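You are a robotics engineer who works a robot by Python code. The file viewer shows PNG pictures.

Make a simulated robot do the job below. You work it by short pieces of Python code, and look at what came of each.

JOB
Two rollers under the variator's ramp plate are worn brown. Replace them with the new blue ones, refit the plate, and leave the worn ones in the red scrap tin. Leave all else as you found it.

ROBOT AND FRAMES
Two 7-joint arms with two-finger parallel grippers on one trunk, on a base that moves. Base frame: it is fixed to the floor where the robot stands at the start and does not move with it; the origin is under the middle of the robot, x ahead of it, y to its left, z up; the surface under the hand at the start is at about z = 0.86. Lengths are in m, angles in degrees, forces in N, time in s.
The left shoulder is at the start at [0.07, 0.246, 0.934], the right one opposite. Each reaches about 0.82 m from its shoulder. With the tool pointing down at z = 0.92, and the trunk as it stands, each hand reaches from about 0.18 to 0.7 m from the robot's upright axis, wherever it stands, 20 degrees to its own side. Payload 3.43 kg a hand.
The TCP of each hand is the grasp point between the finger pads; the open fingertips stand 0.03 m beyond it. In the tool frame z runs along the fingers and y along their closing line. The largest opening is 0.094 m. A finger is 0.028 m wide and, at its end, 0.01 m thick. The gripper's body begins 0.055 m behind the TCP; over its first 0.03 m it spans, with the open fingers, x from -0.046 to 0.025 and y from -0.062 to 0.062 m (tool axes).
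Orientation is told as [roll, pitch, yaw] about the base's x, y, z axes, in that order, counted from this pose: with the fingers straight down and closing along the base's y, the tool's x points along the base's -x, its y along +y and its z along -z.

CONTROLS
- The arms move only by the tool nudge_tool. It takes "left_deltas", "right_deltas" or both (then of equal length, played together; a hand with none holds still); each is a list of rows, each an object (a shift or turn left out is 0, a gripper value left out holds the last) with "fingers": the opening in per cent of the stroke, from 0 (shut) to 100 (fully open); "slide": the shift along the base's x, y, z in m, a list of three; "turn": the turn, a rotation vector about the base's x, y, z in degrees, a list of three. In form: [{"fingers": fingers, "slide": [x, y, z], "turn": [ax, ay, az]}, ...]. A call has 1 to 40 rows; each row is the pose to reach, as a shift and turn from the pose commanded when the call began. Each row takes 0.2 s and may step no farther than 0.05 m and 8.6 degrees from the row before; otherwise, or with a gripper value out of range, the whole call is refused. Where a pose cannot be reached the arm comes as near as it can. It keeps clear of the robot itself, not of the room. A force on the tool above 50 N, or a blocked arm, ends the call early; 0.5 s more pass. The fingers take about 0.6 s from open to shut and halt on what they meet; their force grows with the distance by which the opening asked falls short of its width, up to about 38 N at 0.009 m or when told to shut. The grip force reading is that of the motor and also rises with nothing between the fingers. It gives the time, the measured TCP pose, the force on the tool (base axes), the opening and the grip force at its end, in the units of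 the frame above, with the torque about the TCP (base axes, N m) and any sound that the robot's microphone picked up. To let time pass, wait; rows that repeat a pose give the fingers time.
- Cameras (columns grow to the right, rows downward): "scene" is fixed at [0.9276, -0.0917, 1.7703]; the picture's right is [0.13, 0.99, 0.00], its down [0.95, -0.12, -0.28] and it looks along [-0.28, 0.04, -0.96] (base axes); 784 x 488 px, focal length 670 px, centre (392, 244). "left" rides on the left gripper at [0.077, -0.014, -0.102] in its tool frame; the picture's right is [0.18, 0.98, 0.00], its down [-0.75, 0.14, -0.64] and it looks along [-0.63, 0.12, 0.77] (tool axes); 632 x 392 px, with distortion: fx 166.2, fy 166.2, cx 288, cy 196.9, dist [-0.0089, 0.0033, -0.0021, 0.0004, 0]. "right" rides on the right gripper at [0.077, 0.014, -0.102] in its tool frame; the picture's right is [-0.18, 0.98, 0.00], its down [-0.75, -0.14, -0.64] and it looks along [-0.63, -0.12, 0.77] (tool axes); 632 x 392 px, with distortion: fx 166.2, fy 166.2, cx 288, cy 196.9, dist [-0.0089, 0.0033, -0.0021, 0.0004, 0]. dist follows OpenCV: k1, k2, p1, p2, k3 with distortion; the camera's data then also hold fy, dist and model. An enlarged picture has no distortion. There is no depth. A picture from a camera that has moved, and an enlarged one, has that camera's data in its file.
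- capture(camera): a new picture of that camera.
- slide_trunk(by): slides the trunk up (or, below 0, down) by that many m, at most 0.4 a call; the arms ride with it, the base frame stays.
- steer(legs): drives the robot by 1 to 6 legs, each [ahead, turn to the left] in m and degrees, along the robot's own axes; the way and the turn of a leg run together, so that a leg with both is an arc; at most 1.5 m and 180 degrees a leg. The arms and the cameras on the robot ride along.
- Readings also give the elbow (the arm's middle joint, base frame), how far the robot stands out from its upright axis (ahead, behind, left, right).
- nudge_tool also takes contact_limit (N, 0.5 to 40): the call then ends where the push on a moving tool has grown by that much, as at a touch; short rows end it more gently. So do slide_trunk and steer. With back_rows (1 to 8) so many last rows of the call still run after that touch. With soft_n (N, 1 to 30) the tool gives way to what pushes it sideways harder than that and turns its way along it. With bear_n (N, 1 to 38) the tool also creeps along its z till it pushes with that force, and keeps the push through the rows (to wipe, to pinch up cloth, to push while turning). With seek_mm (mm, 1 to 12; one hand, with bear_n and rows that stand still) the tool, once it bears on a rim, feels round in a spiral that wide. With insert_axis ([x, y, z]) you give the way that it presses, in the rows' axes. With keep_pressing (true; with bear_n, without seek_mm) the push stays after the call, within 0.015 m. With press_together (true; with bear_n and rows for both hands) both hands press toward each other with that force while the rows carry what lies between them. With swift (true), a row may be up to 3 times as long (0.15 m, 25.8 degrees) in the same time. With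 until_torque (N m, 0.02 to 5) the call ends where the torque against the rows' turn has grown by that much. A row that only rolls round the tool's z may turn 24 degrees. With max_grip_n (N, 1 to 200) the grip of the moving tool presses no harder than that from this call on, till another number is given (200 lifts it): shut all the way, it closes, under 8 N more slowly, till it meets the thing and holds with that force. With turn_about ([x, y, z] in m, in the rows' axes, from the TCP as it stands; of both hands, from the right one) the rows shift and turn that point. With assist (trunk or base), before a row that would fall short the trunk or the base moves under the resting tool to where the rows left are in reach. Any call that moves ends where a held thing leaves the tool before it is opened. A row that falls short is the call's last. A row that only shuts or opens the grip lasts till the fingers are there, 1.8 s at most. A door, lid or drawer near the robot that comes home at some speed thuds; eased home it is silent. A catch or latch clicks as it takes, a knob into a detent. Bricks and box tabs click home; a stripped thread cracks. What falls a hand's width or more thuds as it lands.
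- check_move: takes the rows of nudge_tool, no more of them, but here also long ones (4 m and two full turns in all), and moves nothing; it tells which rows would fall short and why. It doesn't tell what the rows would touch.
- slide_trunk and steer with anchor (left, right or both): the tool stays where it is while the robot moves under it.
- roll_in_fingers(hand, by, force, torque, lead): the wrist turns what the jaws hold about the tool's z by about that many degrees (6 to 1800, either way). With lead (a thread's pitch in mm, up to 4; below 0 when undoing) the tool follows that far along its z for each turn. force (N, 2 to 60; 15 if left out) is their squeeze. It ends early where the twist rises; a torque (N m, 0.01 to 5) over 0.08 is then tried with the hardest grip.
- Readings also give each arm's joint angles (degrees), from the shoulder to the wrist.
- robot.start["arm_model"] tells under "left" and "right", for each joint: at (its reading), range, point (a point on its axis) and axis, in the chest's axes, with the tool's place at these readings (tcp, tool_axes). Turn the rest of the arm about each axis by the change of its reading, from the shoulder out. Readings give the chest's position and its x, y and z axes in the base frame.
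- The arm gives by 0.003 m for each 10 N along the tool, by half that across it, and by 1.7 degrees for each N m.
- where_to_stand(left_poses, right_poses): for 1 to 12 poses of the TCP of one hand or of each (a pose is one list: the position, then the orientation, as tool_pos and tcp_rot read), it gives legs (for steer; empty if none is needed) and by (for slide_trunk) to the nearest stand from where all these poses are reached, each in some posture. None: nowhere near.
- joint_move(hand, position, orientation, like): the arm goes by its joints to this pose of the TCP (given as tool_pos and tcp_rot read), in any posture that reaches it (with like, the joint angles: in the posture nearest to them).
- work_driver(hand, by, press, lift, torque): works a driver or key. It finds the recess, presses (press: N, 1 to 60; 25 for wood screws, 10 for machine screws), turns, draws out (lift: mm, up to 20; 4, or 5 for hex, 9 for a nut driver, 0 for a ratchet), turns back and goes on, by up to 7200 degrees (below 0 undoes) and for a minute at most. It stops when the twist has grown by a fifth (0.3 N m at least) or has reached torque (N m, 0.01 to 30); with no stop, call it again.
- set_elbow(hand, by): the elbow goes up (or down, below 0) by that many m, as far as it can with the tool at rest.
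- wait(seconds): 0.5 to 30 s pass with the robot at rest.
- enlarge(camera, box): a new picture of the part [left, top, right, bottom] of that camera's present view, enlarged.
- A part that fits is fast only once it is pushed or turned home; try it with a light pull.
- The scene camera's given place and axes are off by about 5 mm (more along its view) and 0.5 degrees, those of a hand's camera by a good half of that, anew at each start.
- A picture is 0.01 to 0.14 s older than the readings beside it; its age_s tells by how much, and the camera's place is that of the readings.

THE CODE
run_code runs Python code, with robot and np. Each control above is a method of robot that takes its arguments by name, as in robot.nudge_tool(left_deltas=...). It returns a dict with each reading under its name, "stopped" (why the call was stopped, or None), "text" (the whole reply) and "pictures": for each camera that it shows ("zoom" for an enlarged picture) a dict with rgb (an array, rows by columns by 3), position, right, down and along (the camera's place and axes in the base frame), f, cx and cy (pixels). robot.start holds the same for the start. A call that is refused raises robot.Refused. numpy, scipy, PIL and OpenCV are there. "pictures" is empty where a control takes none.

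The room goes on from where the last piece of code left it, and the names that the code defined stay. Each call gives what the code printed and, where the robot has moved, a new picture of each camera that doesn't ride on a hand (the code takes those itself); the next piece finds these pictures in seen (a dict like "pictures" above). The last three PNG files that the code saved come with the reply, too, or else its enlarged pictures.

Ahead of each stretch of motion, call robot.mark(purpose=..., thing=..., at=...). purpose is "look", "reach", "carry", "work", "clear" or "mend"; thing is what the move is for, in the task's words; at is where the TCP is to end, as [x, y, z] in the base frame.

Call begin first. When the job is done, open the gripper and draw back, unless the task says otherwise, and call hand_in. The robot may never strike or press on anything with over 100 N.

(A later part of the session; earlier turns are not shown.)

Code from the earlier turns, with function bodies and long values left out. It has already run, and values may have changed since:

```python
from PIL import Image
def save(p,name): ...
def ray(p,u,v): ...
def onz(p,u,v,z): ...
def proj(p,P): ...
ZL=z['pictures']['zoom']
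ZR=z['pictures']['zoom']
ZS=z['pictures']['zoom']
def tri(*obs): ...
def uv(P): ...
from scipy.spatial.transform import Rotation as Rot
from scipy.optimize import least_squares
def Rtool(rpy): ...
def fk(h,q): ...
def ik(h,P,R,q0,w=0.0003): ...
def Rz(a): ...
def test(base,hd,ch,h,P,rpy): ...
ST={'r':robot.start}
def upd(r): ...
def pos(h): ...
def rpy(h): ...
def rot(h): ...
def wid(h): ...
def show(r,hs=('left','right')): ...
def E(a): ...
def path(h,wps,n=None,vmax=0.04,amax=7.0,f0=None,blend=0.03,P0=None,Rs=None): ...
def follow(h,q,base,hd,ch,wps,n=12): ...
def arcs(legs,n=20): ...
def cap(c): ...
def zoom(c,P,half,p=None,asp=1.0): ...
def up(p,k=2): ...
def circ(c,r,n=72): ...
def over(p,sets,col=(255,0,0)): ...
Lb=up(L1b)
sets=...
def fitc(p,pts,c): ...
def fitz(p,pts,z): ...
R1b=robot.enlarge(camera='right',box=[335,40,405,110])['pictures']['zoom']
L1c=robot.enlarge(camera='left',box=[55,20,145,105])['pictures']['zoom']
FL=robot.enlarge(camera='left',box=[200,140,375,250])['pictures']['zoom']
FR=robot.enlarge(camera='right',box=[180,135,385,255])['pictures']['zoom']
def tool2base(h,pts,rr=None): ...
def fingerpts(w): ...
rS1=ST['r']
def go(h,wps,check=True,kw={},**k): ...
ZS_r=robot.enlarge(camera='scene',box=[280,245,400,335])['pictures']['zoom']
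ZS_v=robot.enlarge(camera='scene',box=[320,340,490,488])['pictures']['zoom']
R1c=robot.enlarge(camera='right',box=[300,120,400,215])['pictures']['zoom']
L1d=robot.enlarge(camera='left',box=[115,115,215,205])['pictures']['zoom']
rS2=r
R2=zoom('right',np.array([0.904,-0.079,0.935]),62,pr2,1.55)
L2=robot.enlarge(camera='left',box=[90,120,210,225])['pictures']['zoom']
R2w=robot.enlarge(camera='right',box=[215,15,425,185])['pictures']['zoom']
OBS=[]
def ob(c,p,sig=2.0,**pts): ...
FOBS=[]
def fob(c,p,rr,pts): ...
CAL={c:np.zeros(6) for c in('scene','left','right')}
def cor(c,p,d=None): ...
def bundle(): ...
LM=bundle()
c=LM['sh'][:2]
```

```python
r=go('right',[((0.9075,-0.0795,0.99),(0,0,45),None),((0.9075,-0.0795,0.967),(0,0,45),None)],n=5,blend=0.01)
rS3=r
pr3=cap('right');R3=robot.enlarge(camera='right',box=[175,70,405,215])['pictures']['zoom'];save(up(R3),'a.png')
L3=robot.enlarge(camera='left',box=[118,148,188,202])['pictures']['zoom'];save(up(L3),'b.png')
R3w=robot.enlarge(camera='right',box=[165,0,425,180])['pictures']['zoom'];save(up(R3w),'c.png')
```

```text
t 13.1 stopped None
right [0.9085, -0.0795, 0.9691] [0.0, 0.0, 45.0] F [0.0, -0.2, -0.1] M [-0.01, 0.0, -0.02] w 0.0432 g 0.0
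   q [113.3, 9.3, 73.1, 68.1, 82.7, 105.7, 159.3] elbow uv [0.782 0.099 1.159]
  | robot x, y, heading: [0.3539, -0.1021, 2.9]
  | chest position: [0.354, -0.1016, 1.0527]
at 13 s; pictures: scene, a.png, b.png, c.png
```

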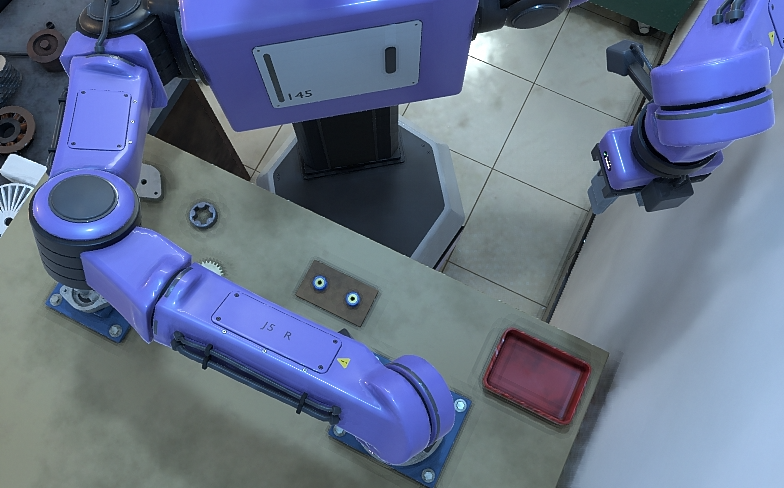

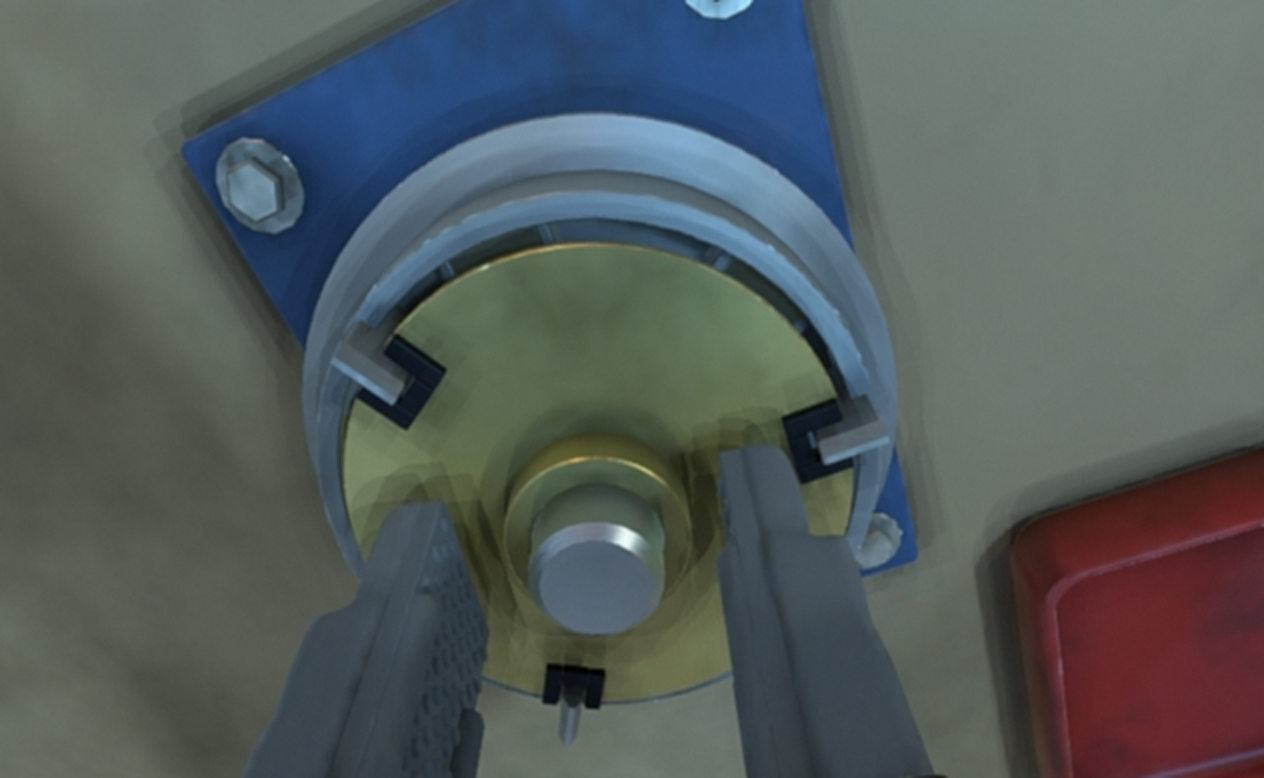

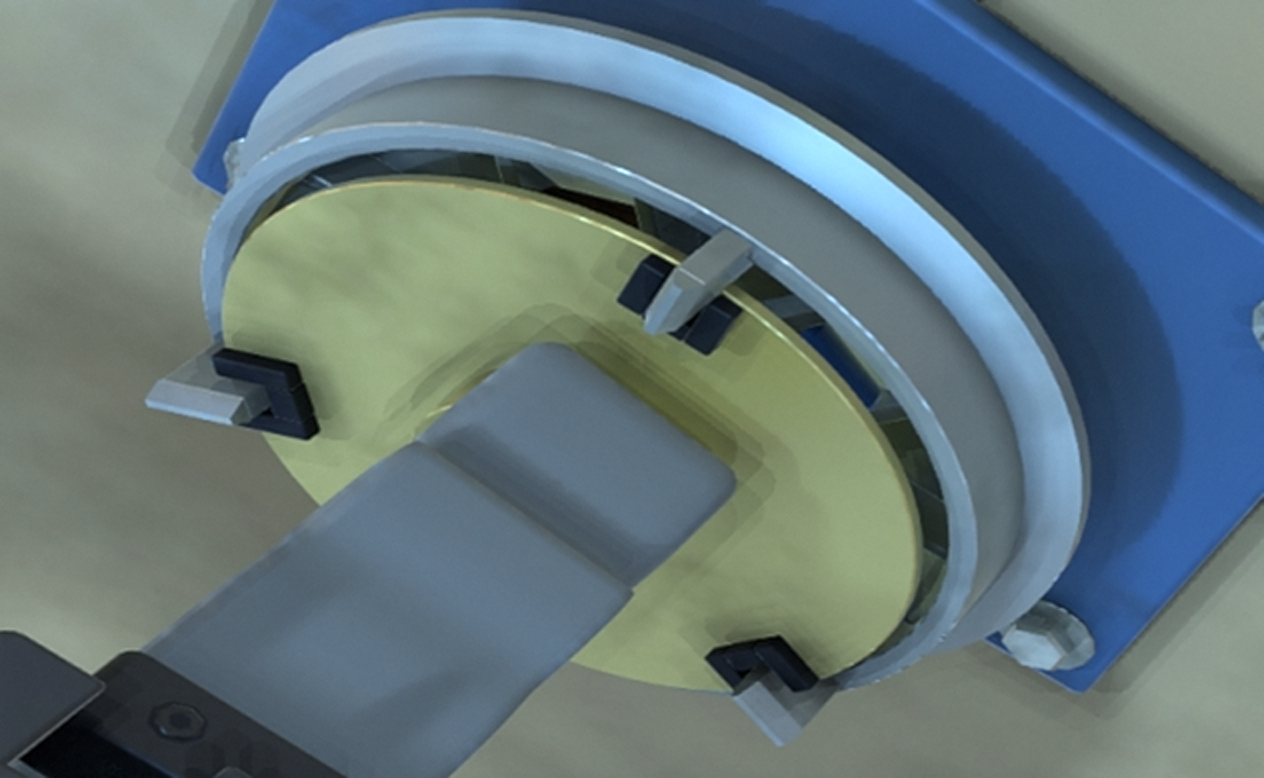

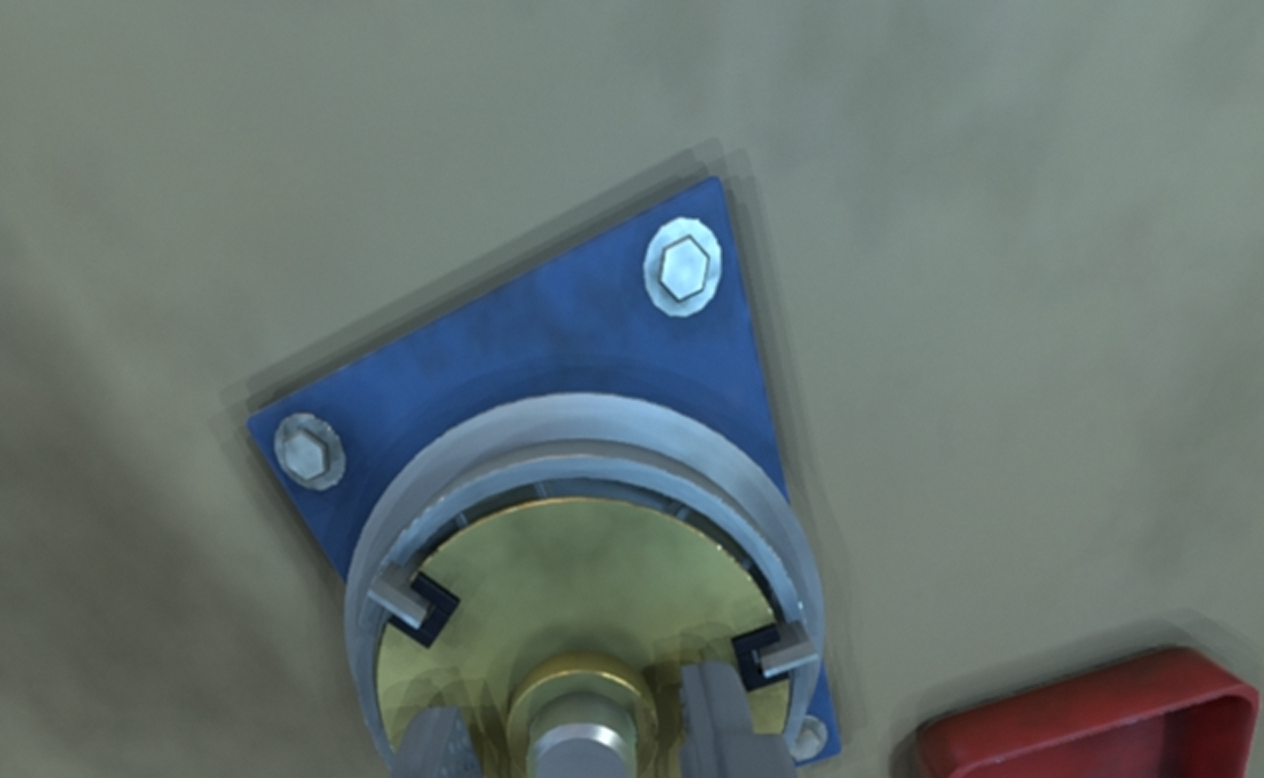

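```python
ob('right',up(R3),b3=(253,191),sh=(596,586),gA1=(445,371),gA2=(406,429),gB1=(783,418),gC1=(547,667),gC2=(605,672))
ob('right',up(R3w),b1=(684,268),b3=(304,456))
LM=bundle()
c=LM['sh'][:2]
for k,pts in sets.items(): print(k,fitc(cor('left',Lb),pts,c))
R3u=cor('right',up(R3))
print('hubtop R3',fitz(R3u,[(505,535),(520,497),(555,467),(595,459),(640,469),(675,497),(692,540),(683,575)],0.937))
print('hubtop R3',fitz(R3u,[(505,535),(520,497),(555,467),(595,459),(640,469),(675,497),(692,540),(683,575)],0.939))
pp=[(343,480),(352,410),(420,312),(500,260),(590,245),(700,264),(790,330),(835,390),(853,490),(700,686),(640,699),(510,691)]
for z_ in (0.926,0.928,0.93): print('plate R3',z_,fitz(R3u,pp,z_))
w=wid('right')
tipedge=tool2base('right',[(x,w/2+0.008,0.029) for x in np.linspace(-.014,.014,15)])
Image.fromarray(over(cor('left',up(L3)),[tipedge,circ([*c,0.927],0.045)])).save('a.png')
```

```text
cost 11.937883136020346 max 1.5969276289290708
scene [ 0.0019  0.0034  0.0044 -0.0025 -0.0013  0.008 ] [0.0034 0.0041 0.0027 0.0046 0.0038 0.0034]
left [ 0.001  -0.002   0.0032 -0.0008  0.0032 -0.0039] [0.0006 0.0007 0.0022 0.0032 0.0031 0.0032]
right [ 0.0039 -0.0032 -0.0005 -0.0035 -0.0004  0.0007] [0.0005 0.0008 0.0019 0.0041 0.003  0.0035]
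finger [0.014  0.0299 0.0012]
b1 [ 0.833  -0.105   0.8742] [0.001  0.0007 0.0022]
b2 [ 0.9032 -0.0003  0.8717] [0.001  0.0008 0.0021]
b3 [ 0.9125 -0.1587  0.8738] [0.0012 0.0008 0.0025]
b4 [ 0.9832 -0.0542  0.8724] [0.0013 0.0009 0.0025]
bolt [ 0.698  -0.4114  0.8704] [0.0018 0.0013 0.0027]
cover [ 0.5363 -0.3965  0.8723] [0.0017 0.0014 0.0029]
gA1 [ 0.8994 -0.1144  0.9293] [0.0011 0.0006 0.0022]
gA2 [ 0.9112 -0.1152  0.9299] [0.0011 0.0006 0.0021]
gB1 [ 0.8752 -0.0648  0.9287] [0.001  0.0007 0.0021]
gB2 [ 0.8817 -0.0553  0.9311] [0.001  0.0007 0.0022]
gC1 [ 0.9422 -0.0696  0.9288] [0.0011 0.0007 0.0019]
gC2 [ 0.9371 -0.0589  0.9281] [0.0011 0.0007 0.0019]
gear [ 0.6864 -0.3175  0.8682] [0.0016 0.0011 0.0026]
r1 [ 0.7189 -0.163   0.881 ] [0.0011 0.0007 0.0022]
r2 [ 0.7468 -0.1216  0.8807] [0.0011 0.0007 0.0021]
sh [ 0.908  -0.0796  0.9497] [0.001  0.0006 0.0019]
shaft (array([0.95  , 0.0091]), np.float64(0.0010818579157465431))
hubtop (array([0.9366, 0.0158]), np.float64(0.0013264815107954485))
hubbot (array([0.9277, 0.016 ]), np.float64(0.0008249125351365433))
plate (array([0.9267, 0.0452]), np.float64(0.0013754783787703756))
rim (array([0.921 , 0.0507]), np.float64(0.0016500280316369687))
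hubtop R3 (array([ 0.9084, -0.0793,  0.0159]), np.float64(0.00017792387125386416))
hubtop R3 (array([ 0.9074, -0.0799,  0.0156]), np.float64(0.00017520995451086874))
plate R3 0.926 (array([ 0.909 , -0.0791,  0.0453]), np.float64(0.0006738806115275525))
plate R3 0.928 (array([ 0.9081, -0.0796,  0.0447]), np.float64(0.0006643973239350634))
plate R3 0.93 (array([ 0.9071, -0.0802,  0.044 ]), np.float64(0.0006549140362973951))
at 13 s; pictures: a.png
```

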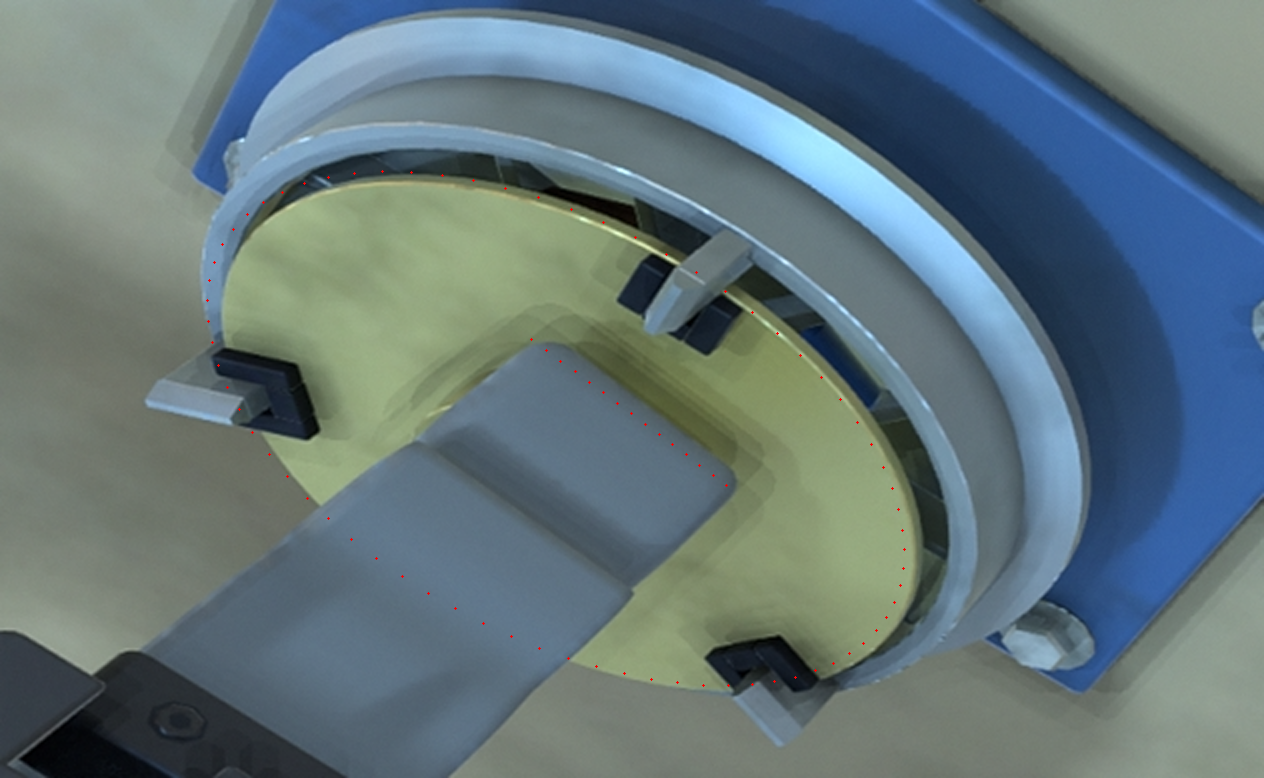

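```python
def rowsd(ds,f=None):
    o=[]
    for d in ds:
        row={'slide':[float(x) for x in d]}
        if f is not None: row['fingers']=f
        o.append(row)
    return o
d=np.array([-0.0003,0,-0.0112])
r=upd(robot.nudge_tool(right_deltas=rowsd([d*t for t in(0.35,0.65,0.87,1)]),contact_limit=4));show(r,('right',))
R4=robot.enlarge(camera='right',box=[215,115,365,210])['pictures']['zoom'];save(up(R4),'a.png')
L4=robot.enlarge(camera='left',box=[118,148,188,202])['pictures']['zoom'];save(up(L4),'b.png')
```

```text
t 14.3 stopped None
right [0.9075, -0.0781, 0.9563] [0.0, -0.1, 45.0] F [-0.4, 1.4, 0.8] M [-0.02, 0.02, -0.01] w 0.0432 g 0.1
   q [112.2, 9.6, 73.0, 69.0, 82.3, 104.4, 160.6] elbow uv [0.783 0.1   1.152]
  | robot x, y, heading: [0.3537, -0.1021, 2.9]
  | chest position: [0.3537, -0.1017, 1.0527]
at 14 s; pictures: scene, a.png, b.png
```

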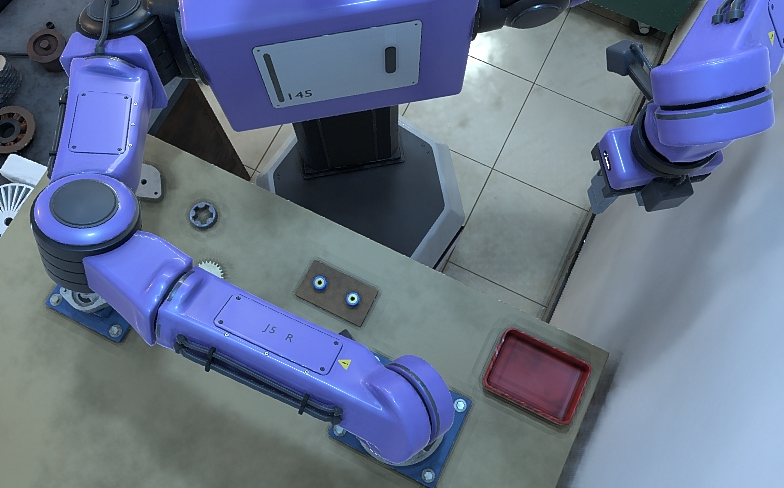

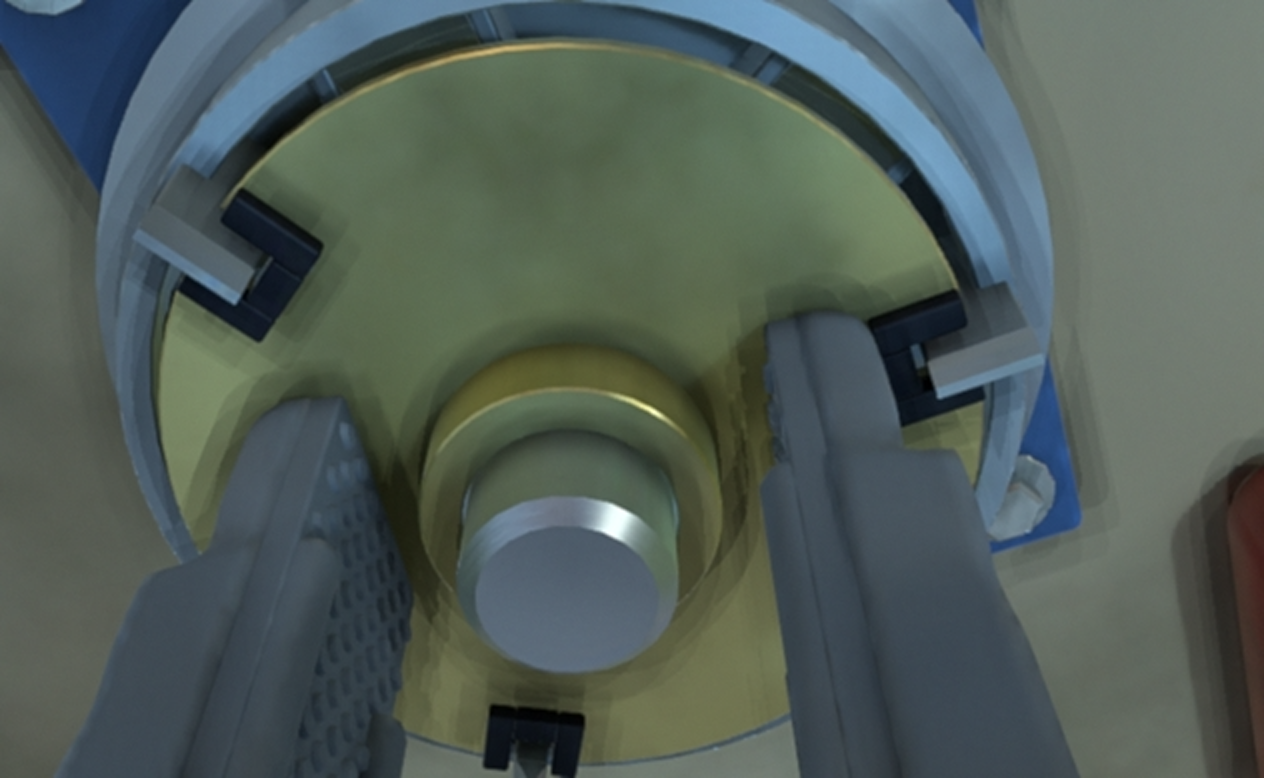

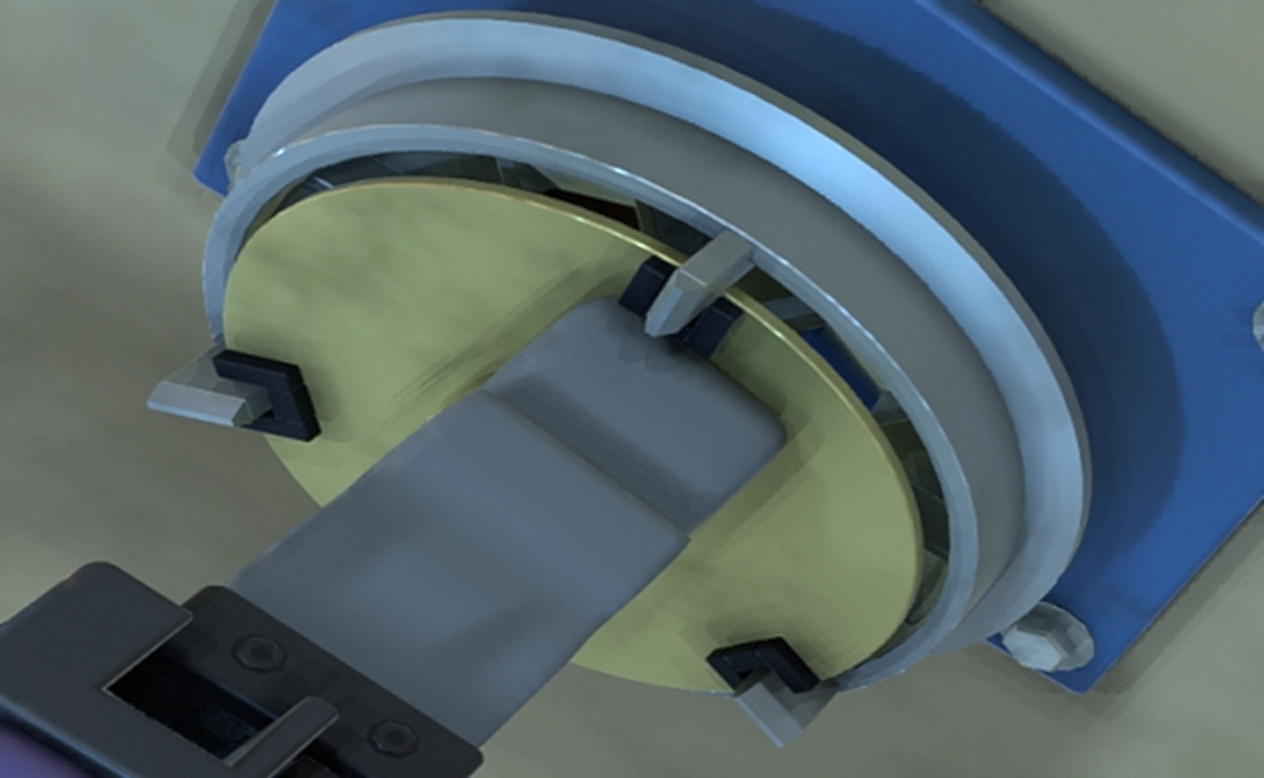

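```python
rS4=r
def totool(h,P,rr=None):
    rr=ST['r'] if rr is None else rr
    return Rtool(rr[h+'_tcp_rot']).T@(np.array(P)-np.array(rr[h+'_tool_pos']))
R4u=cor('right',up(R4))
hp=[(421,500),(432,455),(480,410),(565,388),(640,402),(700,450),(721,510),(706,575),(440,575)]
pp=[(160,380),(178,292),(270,145),(400,72),(560,42),(720,68),(850,140),(930,230),(992,400),(720,745),(620,762),(450,745)]
for z_ in (0.924,0.926,0.928):
    a=fitz(R4u,pp,z_);b=fitz(R4u,hp,z_+0.01);print(z_,a,b,totool('right',[*b[0][:2],z_]))
# camera pose from known landmarks vs reading
def pnp(c,p,pts):
    q=cor(c,p)
    def f(t):
        qq=dict(q);qq['position']=q['position']+t
        return np.ravel([proj(qq,LM[n])-uv_ for n,uv_ in pts.items()])
    s=least_squares(f,np.zeros(3),x_scale=0.001);return s.x,np.abs(s.fun).max()
print(pnp('right',up(R4),dict(sh=(569,596),gA1=(323,245),gA2=(261,341),gB1=(869,322),gC1=(491,709),gC2=(585,717))))
print(pnp('right',up(R3),dict(sh=(596,586),gA1=(445,371),gA2=(406,429),gB1=(783,418),gC1=(547,667),gC2=(605,672))))
```

```text
0.924 (array([ 0.9112, -0.077 ,  0.0467]), np.float64(0.00045824654222424016)) (array([ 0.9115, -0.0771,  0.0166]), np.float64(0.0002460450058557155)) [-0.0035 -0.0022  0.0323]
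0.926 (array([ 0.9101, -0.0776,  0.046 ]), np.float64(0.0004514232606974006)) (array([ 0.9104, -0.0778,  0.0163]), np.float64(0.00024208670562153242)) [-0.0022 -0.0018  0.0303]
0.928 (array([ 0.9091, -0.0783,  0.0454]), np.float64(0.00044459997925688083)) (array([ 0.9092, -0.0785,  0.016 ]), np.float64(0.00023812840540273633)) [-0.0009 -0.0015  0.0283]
(array([-0.0009, -0.0009, -0.0012]), np.float64(3.7853922889431146))
(array([-0.0002, -0.    ,  0.0001]), np.float64(0.6708213027968668))
at 14 s; pictures: none, as the robot has not moved
```

```python
robot.mark(purpose='work',thing="variator's ramp plate",at=[0.9085,-0.079,0.957])
d=[0.001,-0.001,0.0004]
r=upd(robot.nudge_tool(right_deltas=[{'slide':d,'fingers':38},{'slide':d,'fingers':0},{'slide':d,'fingers':0},{'slide':d,'fingers':0}],max_grip_n=30));show(r,('right',))
rS5=r
R5=robot.enlarge(camera='right',box=[215,115,365,210])['pictures']['zoom'];save(up(R5),'a.png')
```

```text
t 15.6 stopped None
right [0.9083, -0.0795, 0.9558] [0.0, 0.0, 45.0] F [0.5, -0.1, 0.3] M [0.01, -0.01, 0.02] w 0.031 g 30.9
   q [112.2, 9.7, 73.0, 69.0, 82.3, 104.4, 160.5] elbow uv [0.783 0.1   1.152]
  | left_mean force: [-0.06, -0.04, 0.08]
  | right_mean force: [-0.32, -0.06, 0.35]
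  | robot x, y, heading: [0.3536, -0.1021, 2.9]
  | chest position: [0.3536, -0.1017, 1.0527]
at 16 s; pictures: scene, a.png
```

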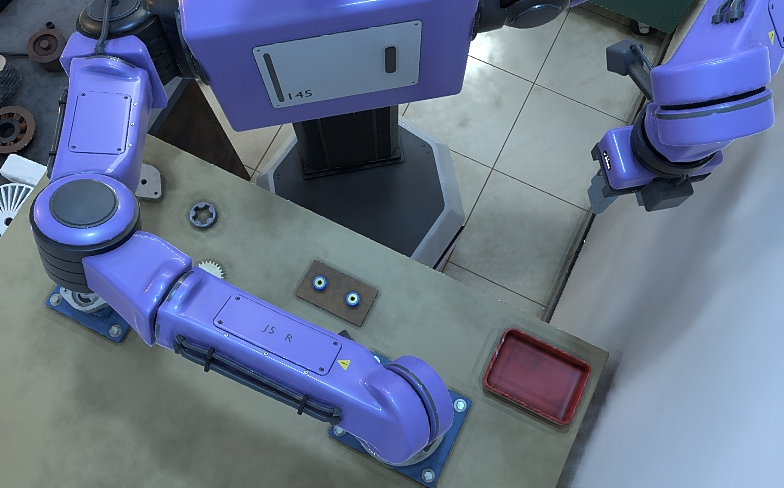

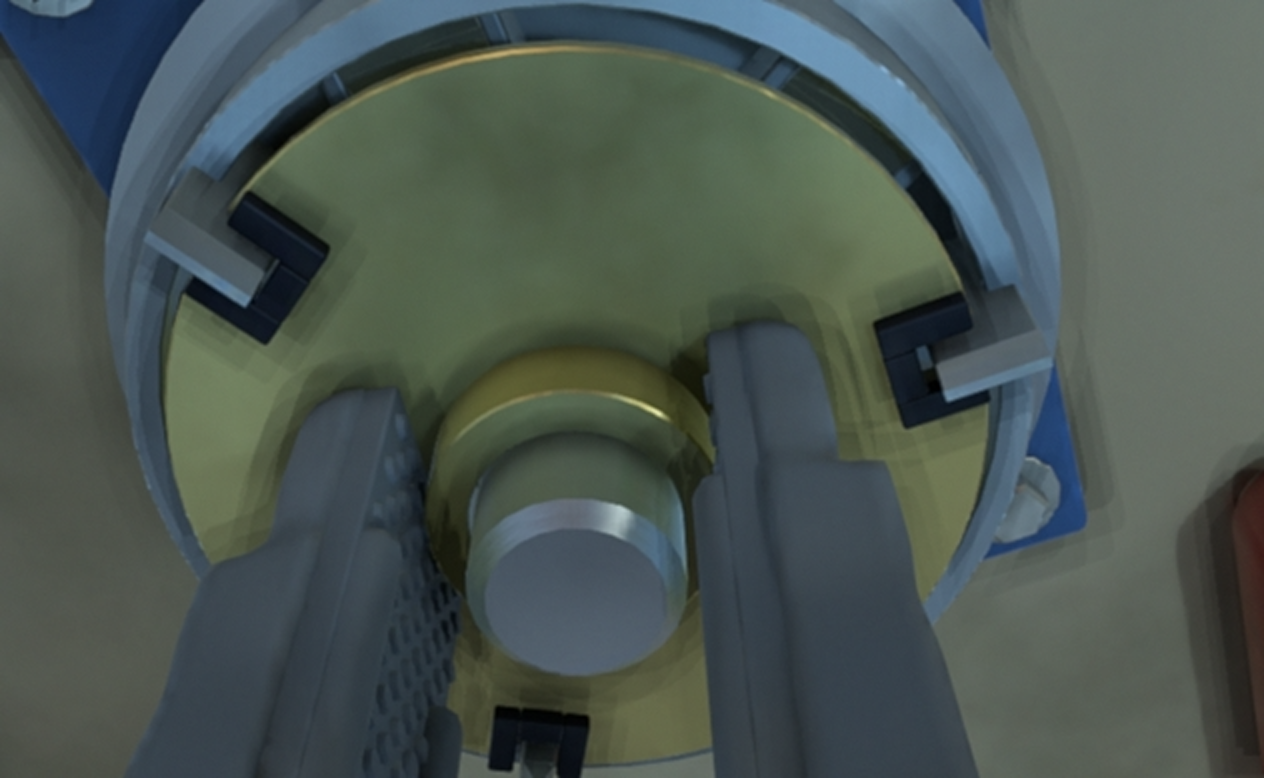

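```python
HOME=dict(pos=pos('right').copy(),rpy=rpy('right').copy(),q=r['right_joint angles'])
robot.mark(purpose='carry',thing="variator's ramp plate",at=[0.9083,-0.0795,1.001])
r=upd(robot.nudge_tool(right_deltas=rowsd([(0,0,z_) for z_ in(0.002,0.006,0.011,0.016,0.021,0.026,0.031,0.036,0.041,0.045)]),contact_limit=12));show(r,('right',))
rS6=r
R6=robot.enlarge(camera='right',box=[215,115,365,210])['pictures']['zoom'];save(up(R6),'a.png')
L6=robot.enlarge(camera='left',box=[95,135,200,220])['pictures']['zoom'];save(up(L6),'b.png')
```

```text
t 18.2 stopped None
right [0.9092, -0.0788, 1.001] [0.0, 0.0, 45.0] F [0.6, -0.5, -1.8] M [-0.01, -0.02, 0.0] w 0.031 g 30.7
   q [116.4, 8.2, 73.3, 65.4, 83.4, 109.8, 155.9] elbow uv [0.773 0.102 1.176]
  | robot x, y, heading: [0.3537, -0.1021, 2.9]
  | chest position: [0.3539, -0.1016, 1.0527]
at 18 s; pictures: scene, a.png, b.png
```

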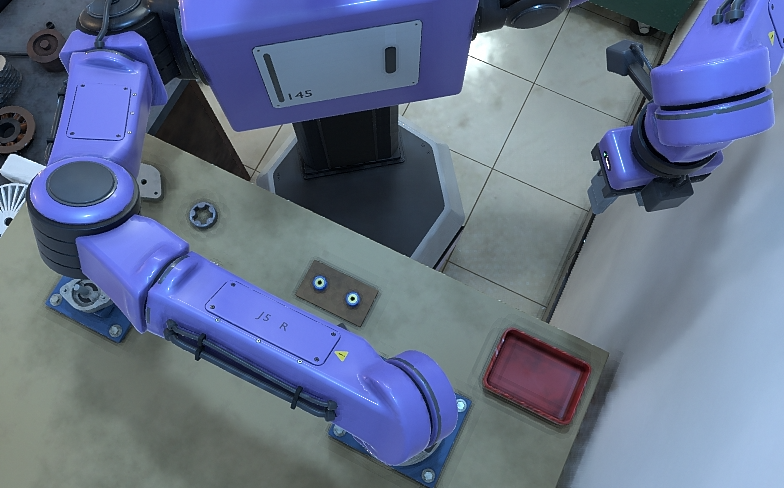

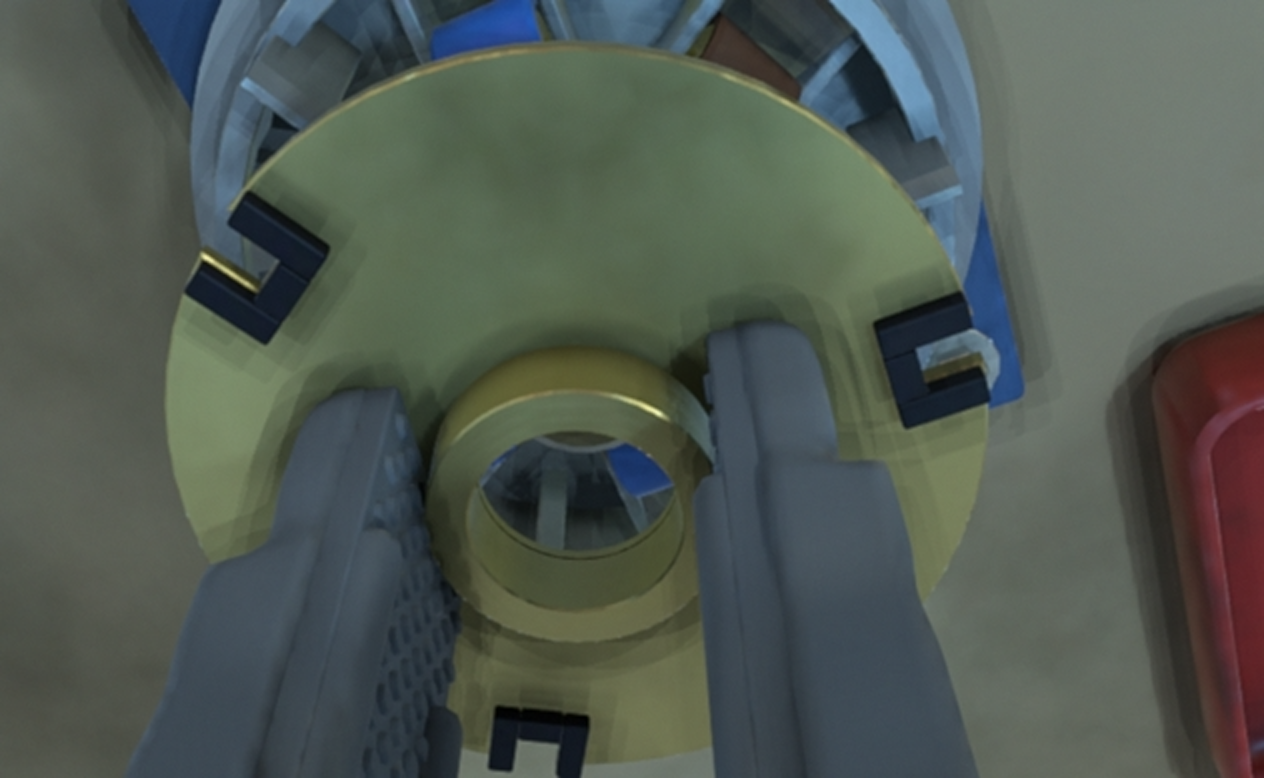

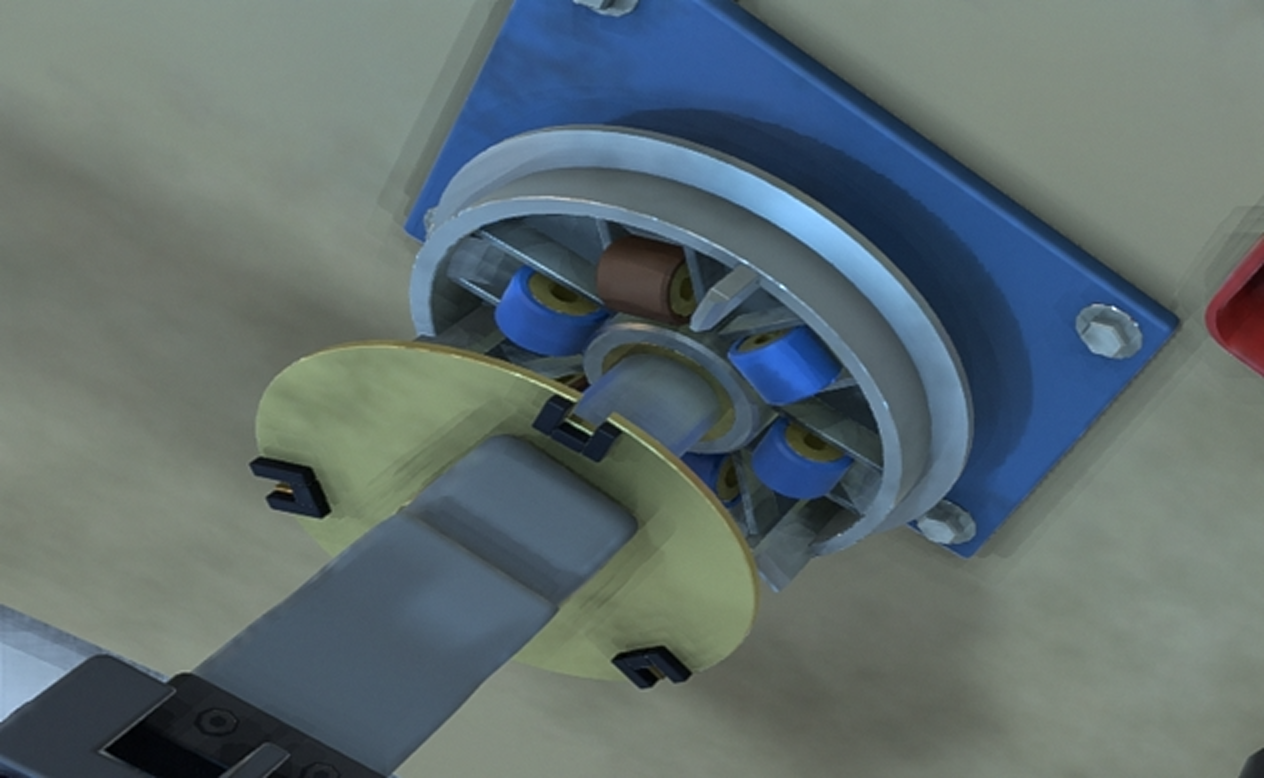

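```python
robot.mark(purpose='carry',thing="variator's ramp plate",at=[0.87,-0.35,1.03])
rowsR=path('right',[((0.905,-0.11,1.02),(0,0,42),None),((0.87,-0.35,1.03),(0,0,15),None)],vmax=0.035)
c=robot.check_move(right_deltas=rowsR)['text'];print(c,len(rowsR))
if c.startswith('every'):
    r=upd(robot.nudge_tool(right_deltas=rowsR));show(r)
    RAWAY=rowsR[-1];rS7=r
    Z7=robot.enlarge(camera='scene',box=[355,370,445,460])['pictures']['zoom'];save(up(Z7),'a.png')
    L7=robot.enlarge(camera='left',box=[118,148,188,202])['pictures']['zoom'];save(up(L7),'b.png')
    R7=zoom('right',np.array([0.908,-0.08,0.92]),30,None,1.5);save(up(R7),'c.png')
```

```text
every row is in reach 12
t 21.1 stopped None
left [0.7221, 0.1776, 1.1207] [-0.1, 0.1, 2.9] F [-1.0, 0.1, -0.6] M [0.02, -0.01, 0.03] w 0.0385 g 0.0
   q [169.7, 52.8, 42.6, 110.8, -2.2, -123.1, 85.0] elbow uv [0.177 0.559 1.238]
right [0.8681, -0.35, 1.0279] [0.0, 0.0, 15.1] F [-0.5, 0.4, -1.4] M [0.01, 0.0, 0.0] w 0.031 g 30.7
   q [132.3, 52.9, 63.0, 96.3, 75.2, 117.6, 167.0] elbow uv [ 0.805 -0.13   1.174]
  | robot x, y, heading: [0.3537, -0.1022, 2.9]
  | chest position: [0.3539, -0.102, 1.0527]
at 21 s; pictures: scene, a.png, b.png, c.png
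```

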